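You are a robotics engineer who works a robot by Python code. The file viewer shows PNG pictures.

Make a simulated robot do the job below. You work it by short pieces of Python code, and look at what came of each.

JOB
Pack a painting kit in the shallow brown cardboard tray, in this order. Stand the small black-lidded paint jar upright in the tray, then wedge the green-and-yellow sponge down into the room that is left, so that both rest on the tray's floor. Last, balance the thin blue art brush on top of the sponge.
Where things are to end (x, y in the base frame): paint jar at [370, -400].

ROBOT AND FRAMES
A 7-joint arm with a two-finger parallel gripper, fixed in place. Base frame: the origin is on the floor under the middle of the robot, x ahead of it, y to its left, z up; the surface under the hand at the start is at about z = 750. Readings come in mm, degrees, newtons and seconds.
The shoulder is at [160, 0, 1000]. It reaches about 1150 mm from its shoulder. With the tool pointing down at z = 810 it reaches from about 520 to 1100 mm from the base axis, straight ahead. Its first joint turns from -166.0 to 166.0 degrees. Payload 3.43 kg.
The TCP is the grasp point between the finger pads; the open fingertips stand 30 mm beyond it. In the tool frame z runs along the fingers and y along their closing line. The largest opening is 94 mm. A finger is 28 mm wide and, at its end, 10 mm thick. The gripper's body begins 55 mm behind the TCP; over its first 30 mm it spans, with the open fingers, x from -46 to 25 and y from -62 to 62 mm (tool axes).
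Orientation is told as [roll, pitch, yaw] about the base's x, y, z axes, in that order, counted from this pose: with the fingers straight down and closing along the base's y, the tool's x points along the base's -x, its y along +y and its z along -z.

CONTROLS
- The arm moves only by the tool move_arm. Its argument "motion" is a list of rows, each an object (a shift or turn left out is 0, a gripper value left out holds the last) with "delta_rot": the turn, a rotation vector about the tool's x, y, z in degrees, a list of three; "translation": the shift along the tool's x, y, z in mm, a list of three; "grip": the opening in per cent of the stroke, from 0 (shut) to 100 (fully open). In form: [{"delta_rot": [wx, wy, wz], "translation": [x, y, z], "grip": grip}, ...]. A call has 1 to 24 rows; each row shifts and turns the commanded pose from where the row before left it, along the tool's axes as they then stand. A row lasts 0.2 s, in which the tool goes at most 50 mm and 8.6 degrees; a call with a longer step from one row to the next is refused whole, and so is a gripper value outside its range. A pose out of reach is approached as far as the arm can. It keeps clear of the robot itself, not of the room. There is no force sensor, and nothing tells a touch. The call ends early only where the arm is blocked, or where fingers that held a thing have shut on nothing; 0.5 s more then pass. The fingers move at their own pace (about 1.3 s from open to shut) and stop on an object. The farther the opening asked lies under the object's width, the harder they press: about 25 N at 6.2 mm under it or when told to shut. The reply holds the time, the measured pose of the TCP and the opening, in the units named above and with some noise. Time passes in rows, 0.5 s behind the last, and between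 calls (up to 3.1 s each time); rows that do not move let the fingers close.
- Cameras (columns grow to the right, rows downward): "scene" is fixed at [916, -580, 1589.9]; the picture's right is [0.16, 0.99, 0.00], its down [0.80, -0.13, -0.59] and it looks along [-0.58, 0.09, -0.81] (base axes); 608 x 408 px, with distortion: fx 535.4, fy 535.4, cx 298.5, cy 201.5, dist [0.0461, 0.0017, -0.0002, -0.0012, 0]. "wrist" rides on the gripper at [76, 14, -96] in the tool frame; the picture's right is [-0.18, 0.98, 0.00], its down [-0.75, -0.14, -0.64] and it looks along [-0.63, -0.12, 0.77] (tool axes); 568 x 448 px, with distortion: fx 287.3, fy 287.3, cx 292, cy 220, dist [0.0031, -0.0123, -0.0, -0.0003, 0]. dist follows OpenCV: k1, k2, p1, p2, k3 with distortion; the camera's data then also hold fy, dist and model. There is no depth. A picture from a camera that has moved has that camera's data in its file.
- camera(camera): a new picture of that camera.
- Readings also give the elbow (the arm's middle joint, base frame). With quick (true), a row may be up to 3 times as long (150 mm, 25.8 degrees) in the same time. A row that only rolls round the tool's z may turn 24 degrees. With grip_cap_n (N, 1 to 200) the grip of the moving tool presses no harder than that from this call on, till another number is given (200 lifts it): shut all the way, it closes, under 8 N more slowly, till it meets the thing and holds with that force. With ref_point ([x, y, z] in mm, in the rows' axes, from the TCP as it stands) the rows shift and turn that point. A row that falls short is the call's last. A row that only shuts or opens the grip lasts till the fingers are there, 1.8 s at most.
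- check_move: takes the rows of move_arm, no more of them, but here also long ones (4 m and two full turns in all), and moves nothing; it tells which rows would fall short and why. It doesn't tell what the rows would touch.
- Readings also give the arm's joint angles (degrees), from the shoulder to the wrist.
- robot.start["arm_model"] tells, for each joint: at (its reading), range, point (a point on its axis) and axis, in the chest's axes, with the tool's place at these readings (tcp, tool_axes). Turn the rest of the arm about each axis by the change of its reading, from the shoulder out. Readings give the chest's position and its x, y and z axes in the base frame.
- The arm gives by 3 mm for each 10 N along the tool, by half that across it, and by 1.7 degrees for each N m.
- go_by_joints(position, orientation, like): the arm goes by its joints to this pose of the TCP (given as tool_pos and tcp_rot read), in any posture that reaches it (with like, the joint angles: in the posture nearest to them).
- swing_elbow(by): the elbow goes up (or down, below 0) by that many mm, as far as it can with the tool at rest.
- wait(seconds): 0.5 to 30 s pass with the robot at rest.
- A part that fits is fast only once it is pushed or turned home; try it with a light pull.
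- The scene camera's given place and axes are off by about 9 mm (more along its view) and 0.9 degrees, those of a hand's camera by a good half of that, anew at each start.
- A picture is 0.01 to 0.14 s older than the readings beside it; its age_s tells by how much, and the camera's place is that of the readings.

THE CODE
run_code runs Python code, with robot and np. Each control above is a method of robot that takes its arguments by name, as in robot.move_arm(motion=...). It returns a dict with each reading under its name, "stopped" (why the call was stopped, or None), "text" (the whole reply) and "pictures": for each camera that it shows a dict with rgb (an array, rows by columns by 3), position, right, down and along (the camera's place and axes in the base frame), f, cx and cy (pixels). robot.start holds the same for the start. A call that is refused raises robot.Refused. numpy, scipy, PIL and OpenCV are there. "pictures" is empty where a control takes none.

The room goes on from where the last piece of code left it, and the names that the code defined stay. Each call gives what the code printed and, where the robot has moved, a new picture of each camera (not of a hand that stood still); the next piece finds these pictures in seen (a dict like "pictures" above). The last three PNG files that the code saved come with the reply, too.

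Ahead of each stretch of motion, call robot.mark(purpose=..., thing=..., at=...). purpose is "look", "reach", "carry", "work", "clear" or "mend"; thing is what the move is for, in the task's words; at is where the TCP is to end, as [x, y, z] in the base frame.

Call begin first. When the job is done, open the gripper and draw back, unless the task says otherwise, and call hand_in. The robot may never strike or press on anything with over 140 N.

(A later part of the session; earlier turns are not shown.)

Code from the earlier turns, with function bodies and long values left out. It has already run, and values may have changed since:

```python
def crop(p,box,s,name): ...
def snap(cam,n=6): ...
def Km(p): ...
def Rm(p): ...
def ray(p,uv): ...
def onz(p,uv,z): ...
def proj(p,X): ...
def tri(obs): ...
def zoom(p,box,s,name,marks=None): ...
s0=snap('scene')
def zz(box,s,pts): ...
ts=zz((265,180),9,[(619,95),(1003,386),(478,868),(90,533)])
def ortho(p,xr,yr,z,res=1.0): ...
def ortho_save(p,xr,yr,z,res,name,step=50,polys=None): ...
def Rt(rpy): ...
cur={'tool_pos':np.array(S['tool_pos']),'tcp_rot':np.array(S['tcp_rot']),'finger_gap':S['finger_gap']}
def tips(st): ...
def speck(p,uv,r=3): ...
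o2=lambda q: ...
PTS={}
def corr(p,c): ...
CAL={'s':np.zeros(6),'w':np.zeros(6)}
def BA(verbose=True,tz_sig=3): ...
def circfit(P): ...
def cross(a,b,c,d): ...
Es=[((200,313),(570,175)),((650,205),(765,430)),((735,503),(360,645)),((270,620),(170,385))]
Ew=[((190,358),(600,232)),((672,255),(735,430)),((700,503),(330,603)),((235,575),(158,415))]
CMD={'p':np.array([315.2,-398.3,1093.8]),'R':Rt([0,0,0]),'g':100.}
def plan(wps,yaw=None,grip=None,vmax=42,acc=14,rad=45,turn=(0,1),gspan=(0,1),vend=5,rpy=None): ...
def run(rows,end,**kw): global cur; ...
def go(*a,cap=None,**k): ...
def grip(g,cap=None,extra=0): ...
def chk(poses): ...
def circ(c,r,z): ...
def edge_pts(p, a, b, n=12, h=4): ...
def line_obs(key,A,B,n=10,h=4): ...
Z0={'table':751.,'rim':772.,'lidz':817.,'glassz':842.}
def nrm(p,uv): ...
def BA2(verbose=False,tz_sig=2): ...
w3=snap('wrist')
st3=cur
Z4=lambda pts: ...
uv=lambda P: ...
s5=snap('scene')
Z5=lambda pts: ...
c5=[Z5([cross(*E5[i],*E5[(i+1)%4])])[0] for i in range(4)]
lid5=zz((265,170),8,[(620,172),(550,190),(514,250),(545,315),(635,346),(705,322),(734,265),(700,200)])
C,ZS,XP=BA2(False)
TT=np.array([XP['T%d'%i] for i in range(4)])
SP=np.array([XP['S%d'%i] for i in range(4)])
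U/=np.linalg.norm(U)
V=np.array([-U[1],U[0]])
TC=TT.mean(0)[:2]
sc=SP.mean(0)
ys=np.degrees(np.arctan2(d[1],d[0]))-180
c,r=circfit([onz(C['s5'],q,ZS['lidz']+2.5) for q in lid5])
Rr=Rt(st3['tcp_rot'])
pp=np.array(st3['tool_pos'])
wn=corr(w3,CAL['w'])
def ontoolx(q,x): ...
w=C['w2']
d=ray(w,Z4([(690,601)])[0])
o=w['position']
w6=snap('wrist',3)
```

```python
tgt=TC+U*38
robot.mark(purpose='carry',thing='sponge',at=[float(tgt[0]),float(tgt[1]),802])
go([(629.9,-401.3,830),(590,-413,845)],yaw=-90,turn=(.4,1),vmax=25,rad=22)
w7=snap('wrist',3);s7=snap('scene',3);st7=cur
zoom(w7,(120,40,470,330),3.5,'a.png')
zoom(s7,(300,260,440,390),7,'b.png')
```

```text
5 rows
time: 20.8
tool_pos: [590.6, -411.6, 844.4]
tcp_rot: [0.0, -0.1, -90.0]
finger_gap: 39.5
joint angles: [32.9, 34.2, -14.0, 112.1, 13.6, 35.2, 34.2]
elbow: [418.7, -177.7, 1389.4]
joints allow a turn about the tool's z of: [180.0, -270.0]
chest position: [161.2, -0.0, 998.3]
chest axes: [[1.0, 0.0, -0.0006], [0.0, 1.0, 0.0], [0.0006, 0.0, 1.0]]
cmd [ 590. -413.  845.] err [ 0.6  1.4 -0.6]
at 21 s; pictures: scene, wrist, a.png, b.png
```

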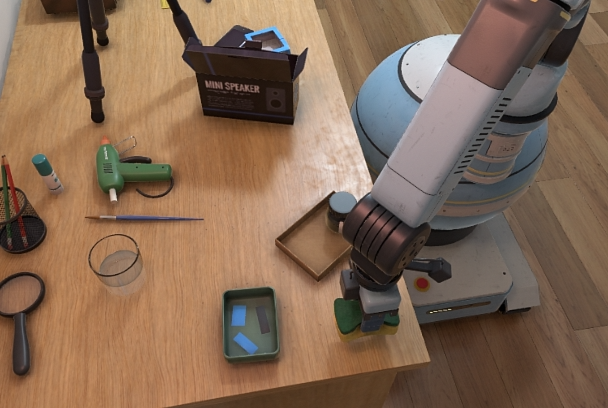

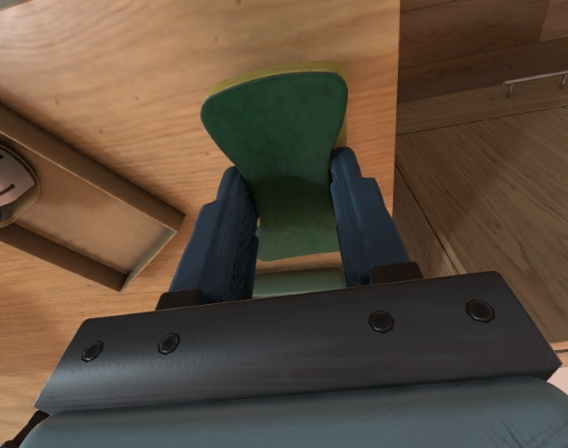

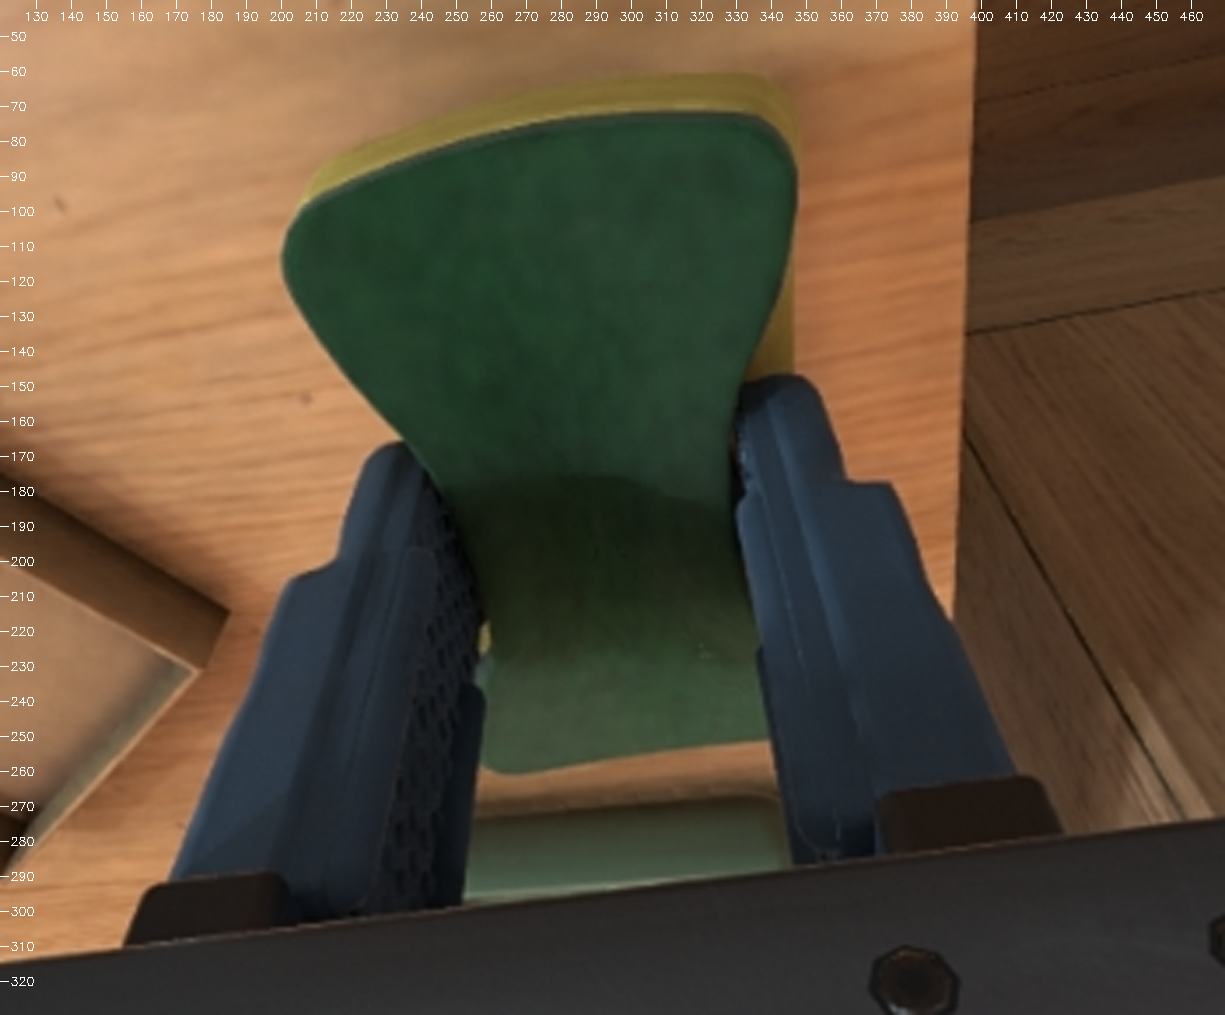

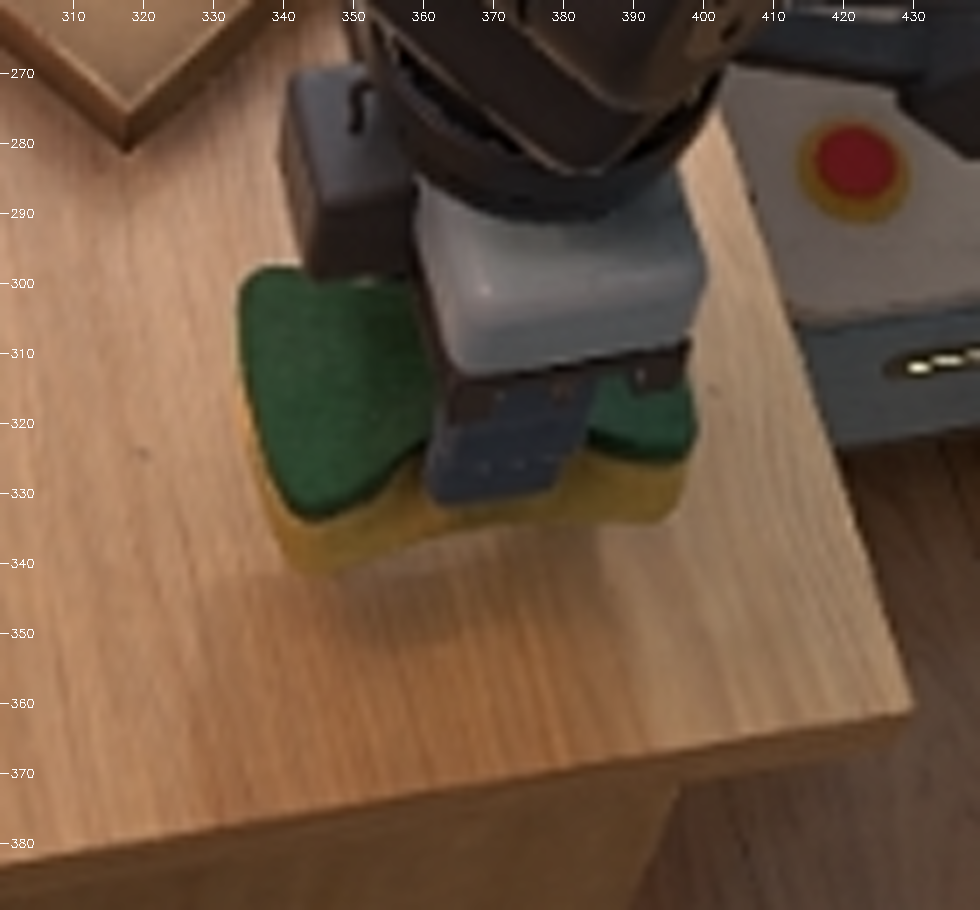

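```python
go([(tgt[0],tgt[1],850),(tgt[0],tgt[1],832)],yaw=-144.3,turn=(0,.8),vmax=32,rad=20)
w8=snap('wrist',4);s8=snap('scene',4);st8=cur
w=corr(w8,CAL['w']);s=corr(s8,CAL['s'])
zoom(w,(100,0,470,330),3.5,'a.png',[proj(w,TT)])
zoom(s,(260,170,390,290),8,'b.png',[proj(s,TT)])
```

```text
10 rows
time: 23.2
tool_pos: [420.4, -465.4, 832.8]
tcp_rot: [-0.4, -0.3, -144.3]
finger_gap: 33.8
joint angles: [39.8, 32.9, -25.7, 121.6, 26.6, 31.3, 59.3]
elbow: [376.5, -207.0, 1398.9]
joints allow a turn about the tool's z of: [150.0, -310.0]
chest position: [161.1, 0.1, 998.3]
chest axes: [[1.0, 0.0, -0.0005], [0.0, 1.0, 0.0], [0.0005, 0.0, 1.0]]
cmd [ 420.08 -466.05  832.  ] err [0.32 0.65 0.8 ]
at 23 s; pictures: scene, wrist, a.png, b.png
```

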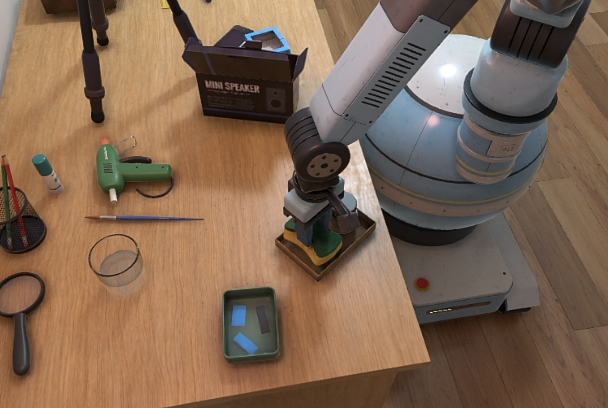

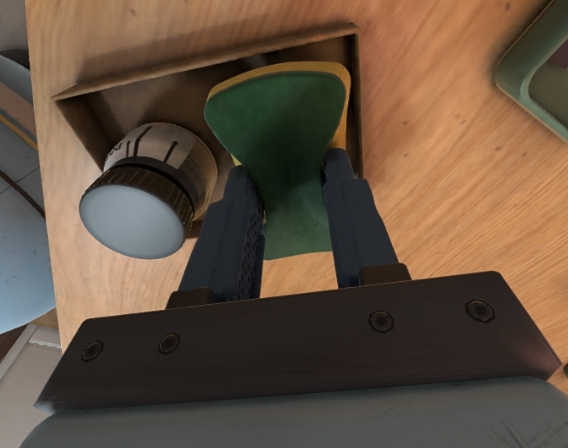

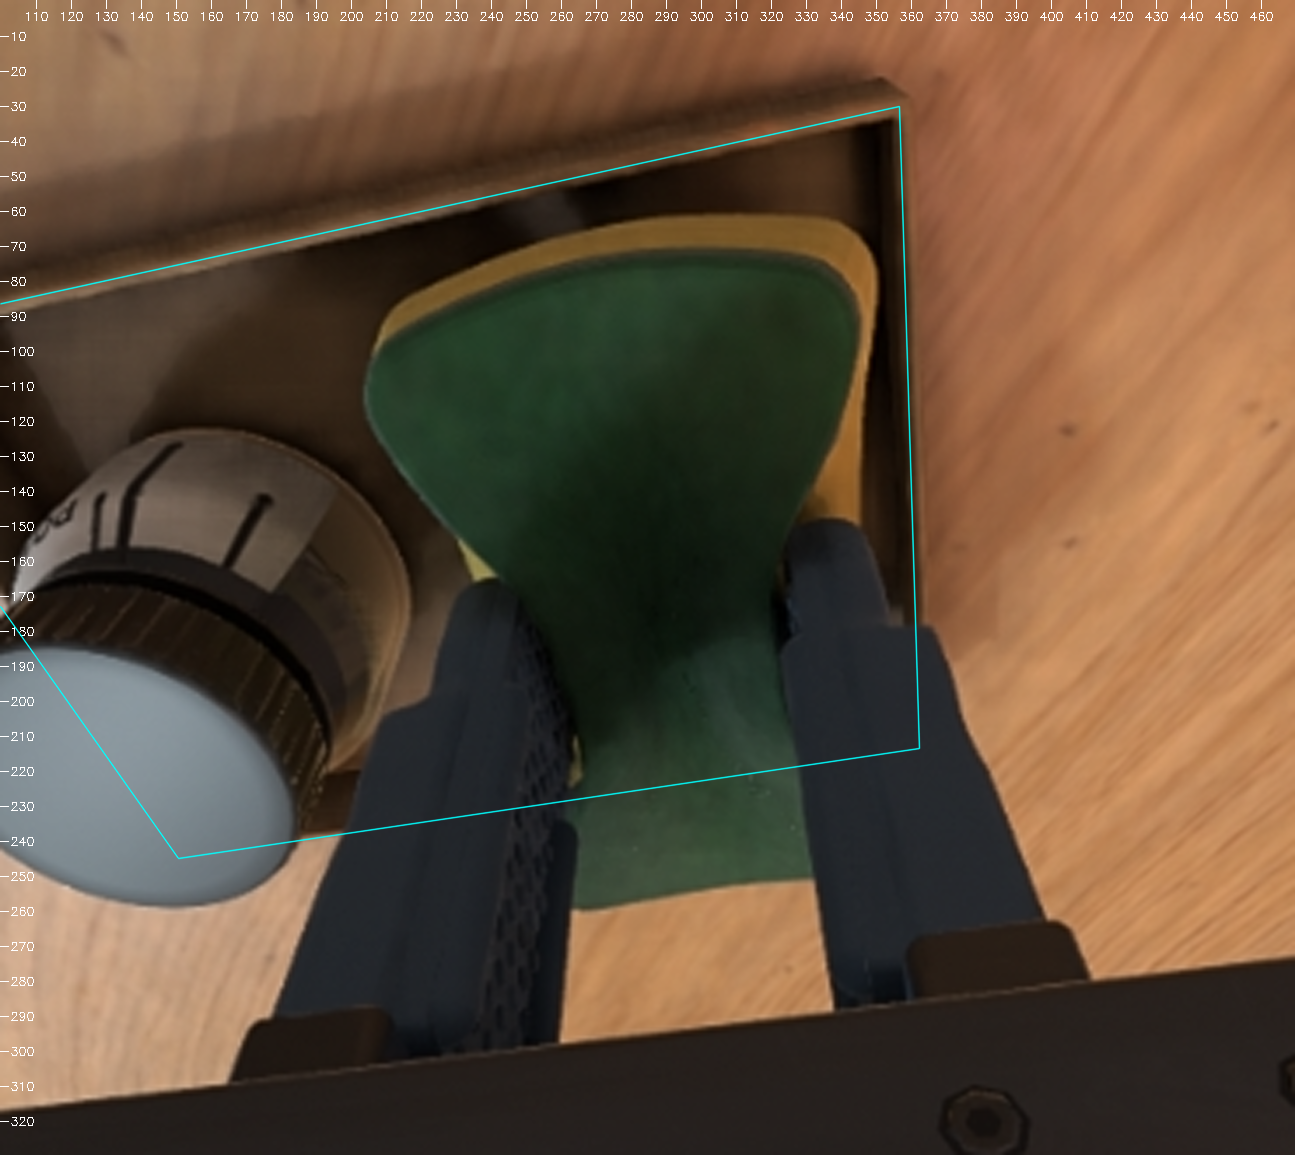

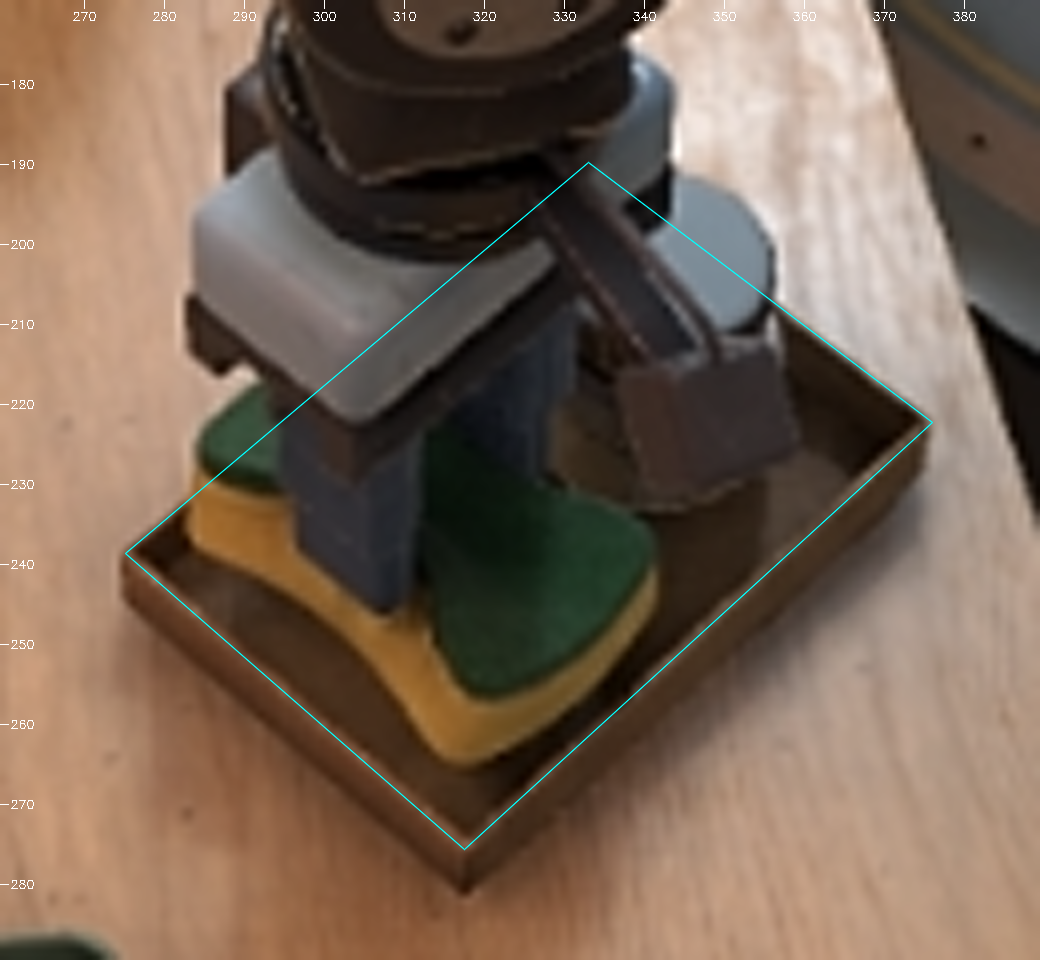

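```python
Z8=lambda p: zz((100,0),3.5,p)
print('rim inner',[uv(onz(w,q,771.2)) for q in Z8([(893,119),(500,207),(200,274),(908,500)])])
for z in(778,783): print('bottom',z,[uv(onz(w,q,z)) for q in Z8([(400,302),(560,237),(700,213),(830,217),(878,270)])])
for z in(808,812,816): print('top',z,[uv(onz(w,q,z)) for q in Z8([(400,340),(600,267),(800,262),(590,910),(700,892),(800,880)])])
l8=Z8([(70,648),(180,680),(270,750),(294,825),(255,887),(170,906),(60,882),(-60,800),(-70,720)])[:7]
c,r=circfit([onz(w,q,817.5) for q in l8]);print(c,r,uv(c))
print(tri([(w,Z8([(865,240)])[0]),(s,zz((260,170),8,[(458,767)])[0])]))
print(uv(tri([(w,Z8([(865,240)])[0]),(s,zz((260,170),8,[(458,767)])[0])])[0]))
print([uv(onz(s,q,781)) for q in zz((260,170),8,[(458,767),(192,545),(580,708),(652,618)])])
```

```text
rim inner [array([78.97, 52.65]), array([25.92, 52.39]), array([-18.25,  52.31]), array([78.75, -1.  ])]
bottom 778 [array([10.24, 44.9 ]), array([33.93, 48.6 ]), array([52.6 , 47.92]), array([69.23, 44.28]), array([75.02, 36.66])]
bottom 783 [array([11.74, 46.  ]), array([34.62, 49.57]), array([52.66, 48.92]), array([68.73, 45.4 ]), array([74.32, 38.04])]
top 808 [array([17.82, 47.69]), array([41.57, 50.81]), array([62.68, 47.28]), array([ 15.99, -48.34]), array([ 35.43, -47.46]), array([ 52.43, -47.73])]
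top 812 [array([19.07, 48.69]), array([42.01, 51.71]), array([62.4, 48.3]), array([ 17.3 , -44.05]), array([ 36.08, -43.2 ]), array([ 52.5 , -43.46])]
top 816 [array([20.32, 49.7 ]), array([42.45, 52.61]), array([62.12, 49.32]), array([ 18.62, -39.77]), array([ 36.73, -38.95]), array([ 52.57, -39.2 ])]
[ 373.3  -402.67] 24.364830670708017 [-40.77  -1.04]
(array([ 475.41, -468.59,  785.89]), [array([-0.57, -1.96]), array([-0.39, -0.28])])
[72.33 43.47]
[array([70.14, 42.52]), array([ 70.71, -39.99]), array([40.4 , 51.53]), array([11.88, 47.36])]
at 23 s; pictures: none, as the robot has not moved
```

```python
tgt=TC+U*37.7-V*1.3
robot.mark(purpose='work',thing='sponge',at=[float(tgt[0]),float(tgt[1]),800.5])
go([(tgt[0],tgt[1],824),(tgt[0],tgt[1],800.5)],vmax=10,vend=3,acc=4)
w9=snap('wrist',3);s9=snap('scene',3)
zoom(w9,(60,0,470,330),3,'a.png')
zoom(s9,(260,170,390,290),8,'b.png',[ts])
```

```text
5 rows
time: 24.5
tool_pos: [418.0, -467.8, 803.2]
tcp_rot: [0.1, 0.2, -144.4]
finger_gap: 34.5
joint angles: [42.4, 35.5, -22.9, 121.9, 29.2, 27.9, 56.6]
elbow: [386.0, -227.4, 1382.5]
joints allow a turn about the tool's z of: [150.0, -310.0]
chest position: [161.0, 0.1, 998.4]
chest axes: [[1.0, 0.0, -0.0004], [0.0, 1.0, -0.0001], [0.0004, 0.0001, 1.0]]
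cmd [ 418.85 -466.57  800.5 ] err [-0.85 -1.23  2.7 ]
at 25 s; pictures: scene, wrist, a.png, b.png
```

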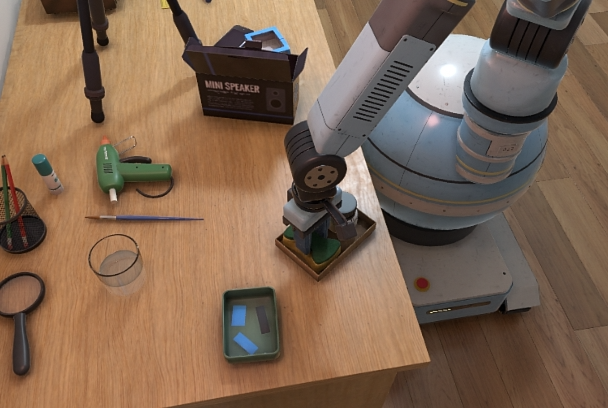

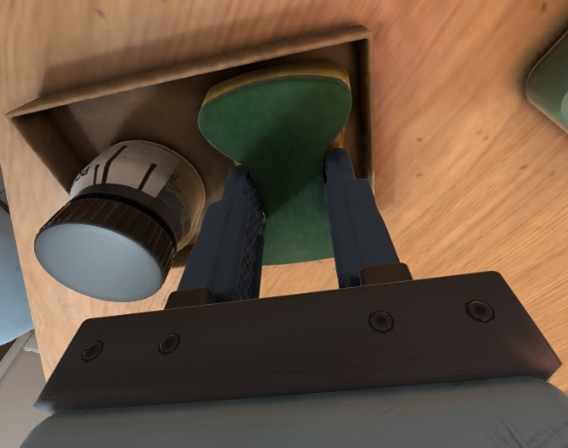

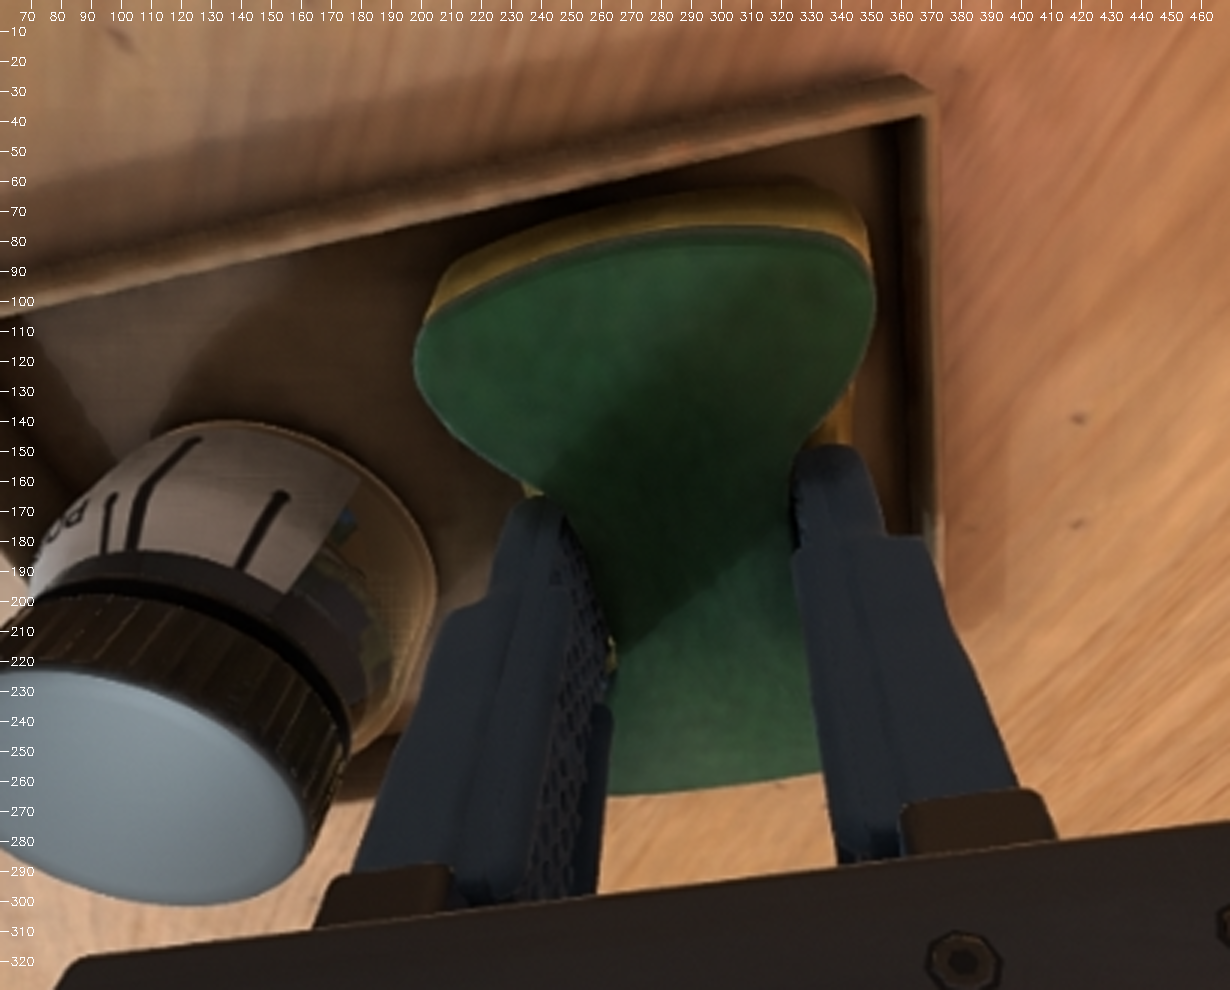

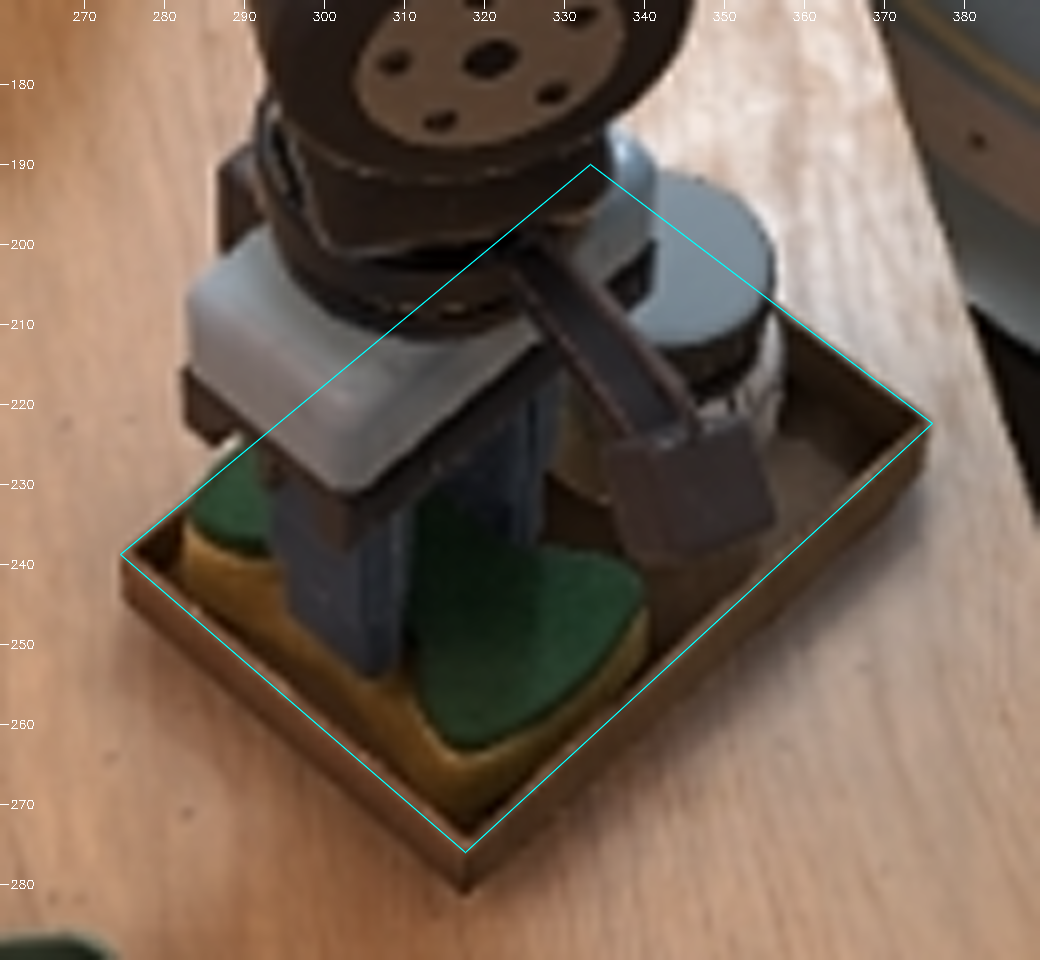

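```python
robot.mark(purpose='clear',thing='sponge',at=[float(tgt[0]),float(tgt[1]),870])
rows=[{'translation':[0,0,-.65],'grip':g} for g in (44,53,62,68,73)]+[{'translation':[0,0,0]}]
run(rows,{'p':CMD['p']+[0,0,3.25],'g':73.})
w10=snap('wrist',3);s10=snap('scene',3)
zoom(w10,(60,0,470,330),3,'a.png')
zoom(s10,(260,170,390,290),8,'b.png',[ts])
B=np.array([onz(C['s0'],q,z) for q,z in zip(zz((75,195),10,[(97,223),(248,223),(412,226),(560,228),(800,234),(1289,244)]),(755.5,755,754.6,754.3,753.8,752))]);print(B)
```

```text
time: 27.3
tool_pos: [418.1, -467.0, 804.0]
tcp_rot: [0.0, 0.1, -144.4]
finger_gap: 68.6
joint angles: [42.2, 35.4, -23.1, 121.9, 29.0, 28.0, 56.8]
elbow: [388.9, -228.0, 1382.7]
joints allow a turn about the tool's z of: [150.0, -310.0]
chest position: [161.1, -0.0, 998.3]
chest axes: [[1.0, 0.0, -0.0005], [0.0, 1.0, 0.0], [0.0005, 0.0, 1.0]]
cmd [ 418.85 -466.57  803.75] err [-0.75 -0.43  0.25]
[[ 278.93 -881.23  755.5 ]
 [ 283.41 -853.41  755.  ]
 [ 289.1  -823.    754.6 ]
 [ 294.13 -795.45  754.3 ]
 [ 302.96 -750.64  753.8 ]
 [ 319.92 -658.96  752.  ]]
at 29 s; pictures: scene, wrist, a.png, b.png
```

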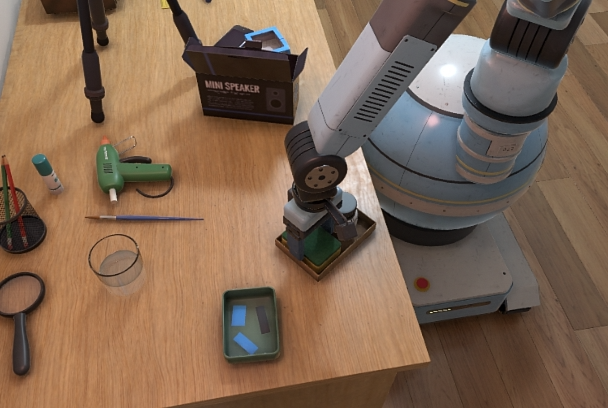

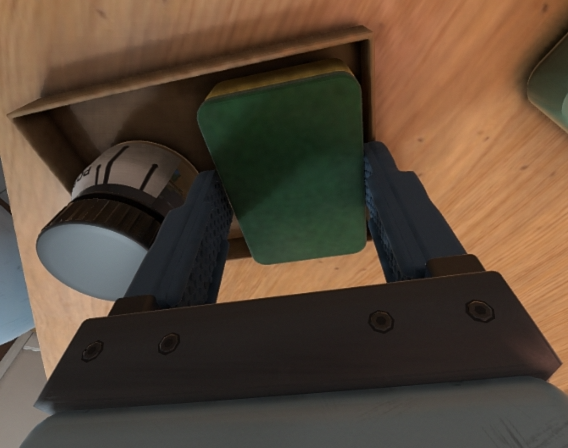

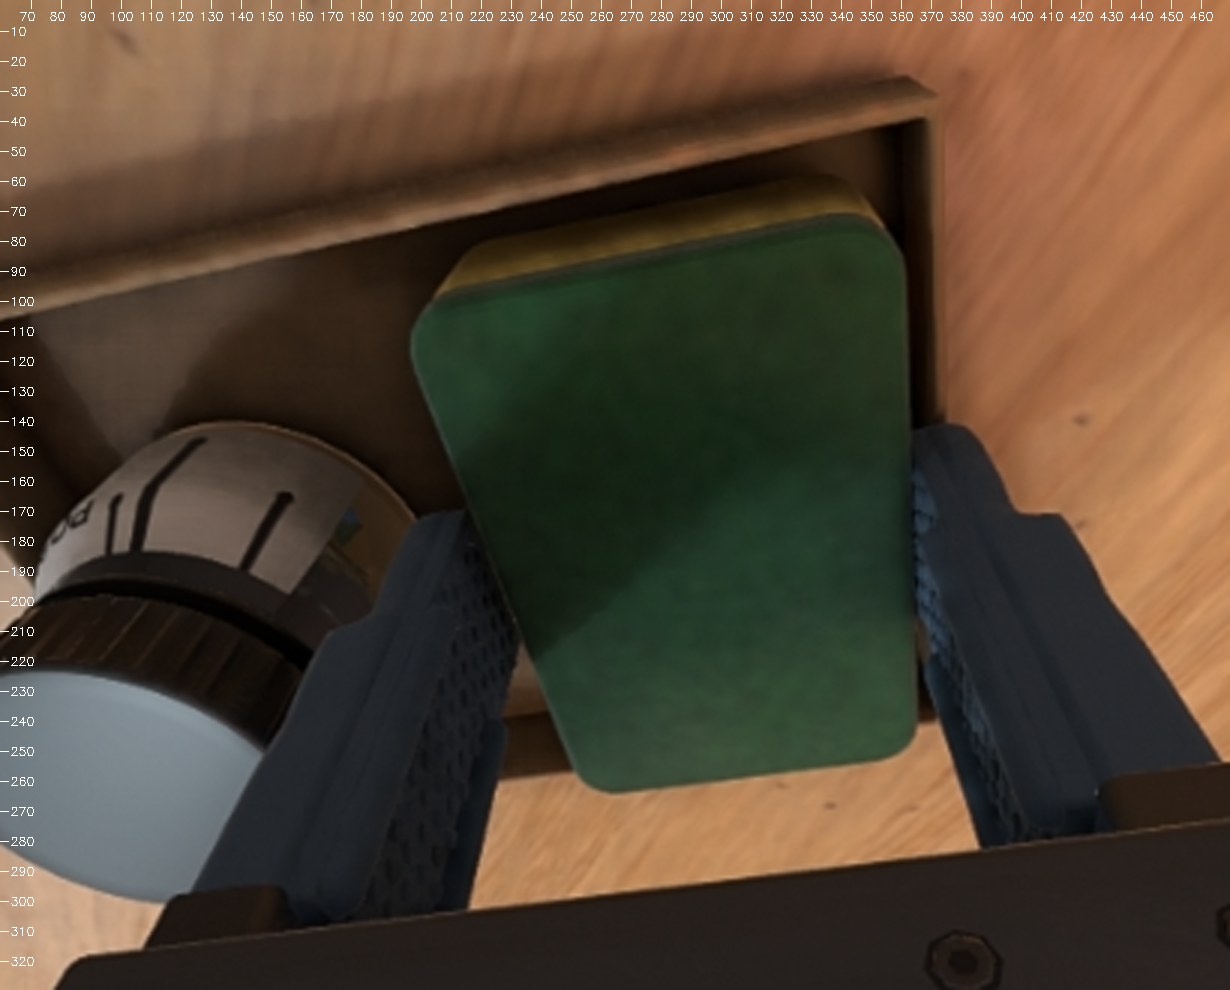

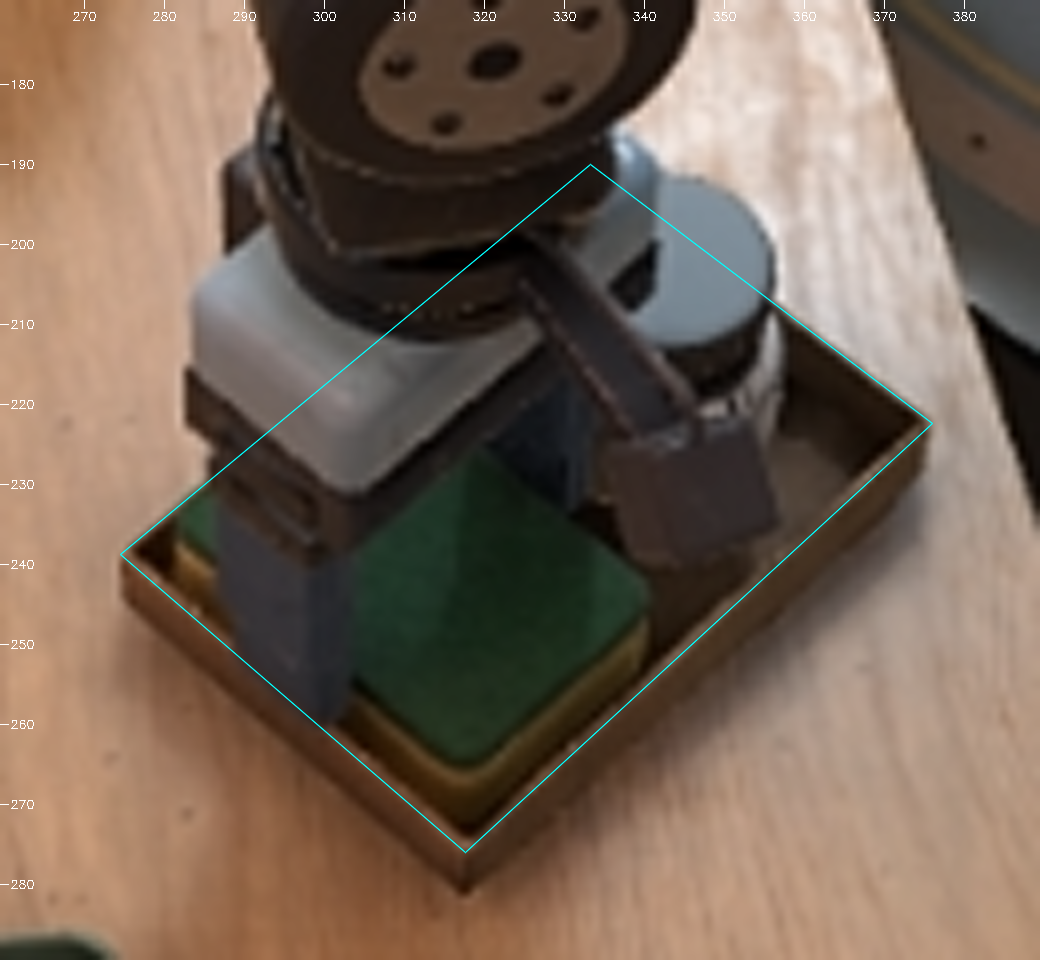

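```python
bd=(B[-1]-B[0])[:2];bd/=np.linalg.norm(bd);yb=np.degrees(np.arctan2(bd[1],bd[0]))-180;bg=B[0,:2]+bd*102;print(bg,yb)
robot.mark(purpose='reach',thing='art brush',at=[float(bg[0]),float(bg[1]),782])
go([(tgt[0],tgt[1],890),(bg[0],bg[1],890),(bg[0],bg[1],812)],yaw=yb,grip=32,rad=42,turn=(.25,.8),gspan=(.22,.7))
w11=snap('wrist');s11=snap('scene');st11=cur
w=corr(w11,CAL['w']);s=corr(s11,CAL['s'])
zoom(w,(100,0,470,330),3.5,'a.png',[[q] for q in proj(w,B)])
zoom(s,(260,170,390,290),8,'b.png')
zoom(s,(60,130,230,270),6,'c.png',[proj(s,t) for t in tips(cur)])
```

```text
[ 297.43 -780.93] -100.44769769276726
15 rows
time: 32.2
tool_pos: [296.5, -781.4, 814.9]
tcp_rot: [-0.3, 0.1, -100.3]
finger_gap: 28.5
joint angles: [70.3, 54.1, -16.9, 76.0, 17.2, 52.5, 9.3]
elbow: [291.1, -408.7, 1259.1]
joints allow a turn about the tool's z of: [190.0, -220.0]
chest position: [161.0, -0.0, 998.4]
chest axes: [[1.0, 0.0, -0.0004], [0.0, 1.0, 0.0], [0.0004, 0.0, 1.0]]
cmd [ 297.43 -780.93  812.  ] err [-0.93 -0.47  2.9 ]
at 32 s; pictures: scene, wrist, a.png, b.png, c.png
```

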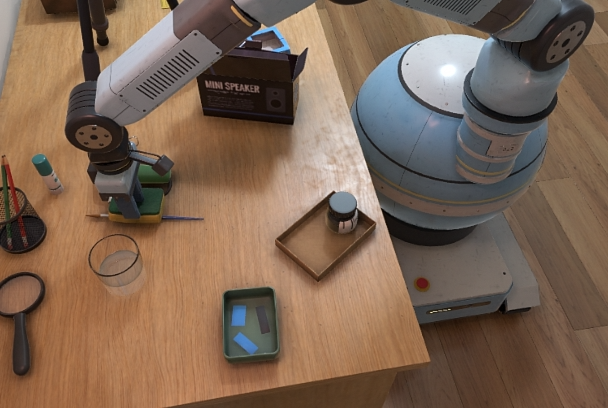

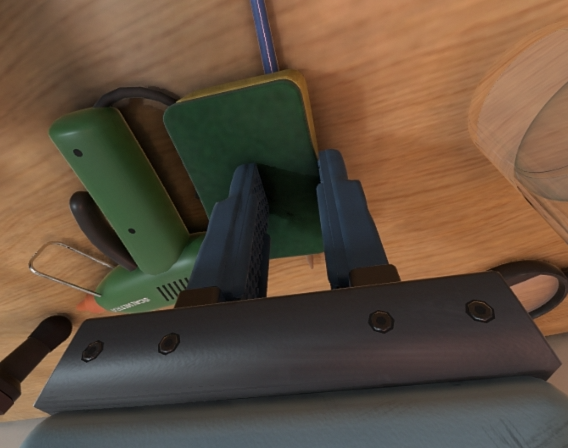

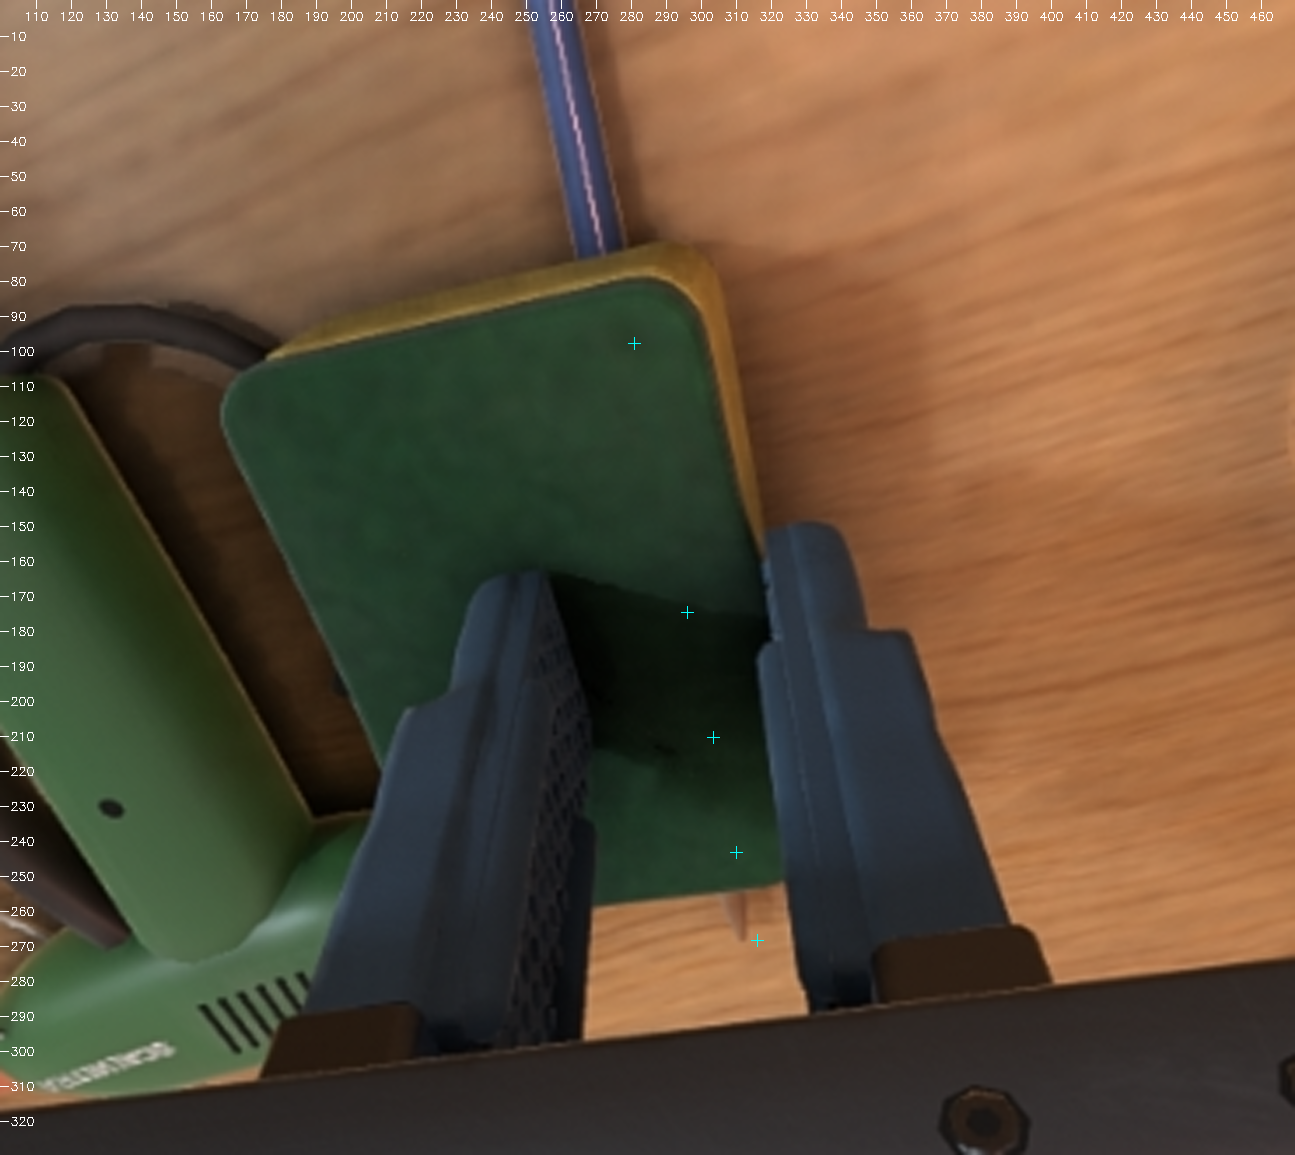

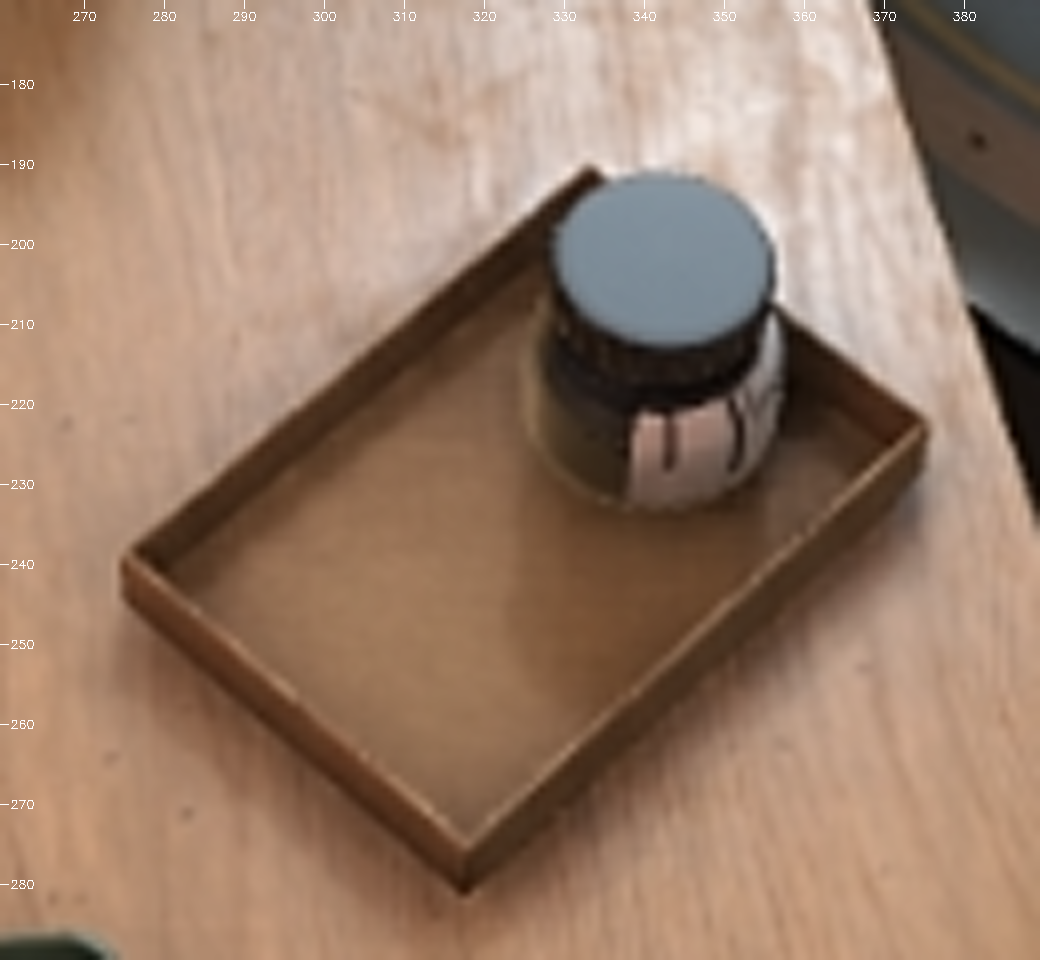

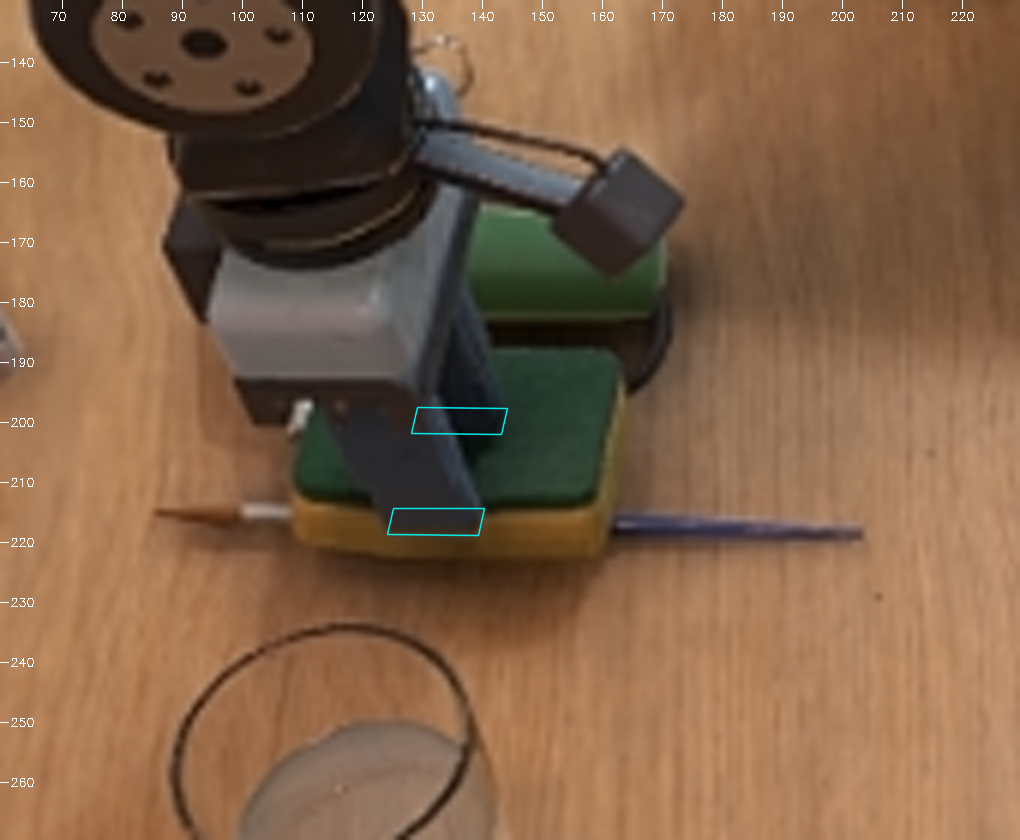

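```python
w=corr(w11,CAL['w']);s=corr(s11,CAL['s'])
zoom(s0,(85,125,215,235),8,'a.png')
zoom(s11,(85,125,215,235),8,'b.png')
zoom(w,(20,50,400,320),3.5,'c.png',[proj(w,t) for t in tips(cur)])
Ew11=[((280,358),(600,282)),((712,350),(755,540)),((760,887),(610,903)),((375,750),(232,450))]
cw=[Z8([cross(*Ew11[i],*Ew11[(i+1)%4])])[0] for i in range(4)]
cs=zz((60,130),6,[(597,503),(288,498),(320,350),(624,348)])
for i in(0,1,3): print(tri([(w,cw[i]),(s,cs[i])]))
for z in(783,788): print(z,[onz(w,q,z) for q in cw])
```

```text
(array([ 316.71, -736.22,  784.75]), [array([-0.16, -0.57]), array([-0.12, -0.  ])])
(array([ 306.67, -826.26,  795.46]), [array([ 0.15, -0.37]), array([-0.08, -0.09])])
(array([ 258.01, -726.43,  786.34]), [array([-0.61, -0.77]), array([-0.18,  0.04])])
783 [array([ 316.58, -736.82,  783.  ]), array([ 304.5 , -839.55,  783.  ]), array([ 237.49, -824.58,  783.  ]), array([ 256.21, -727.26,  783.  ])]
788 [array([ 316.91, -735.72,  788.  ]), array([ 305.31, -834.32,  788.  ]), array([ 240.99, -819.95,  788.  ]), array([ 258.96, -726.54,  788.  ])]
at 32 s; pictures: a.png, b.png, c.png
```

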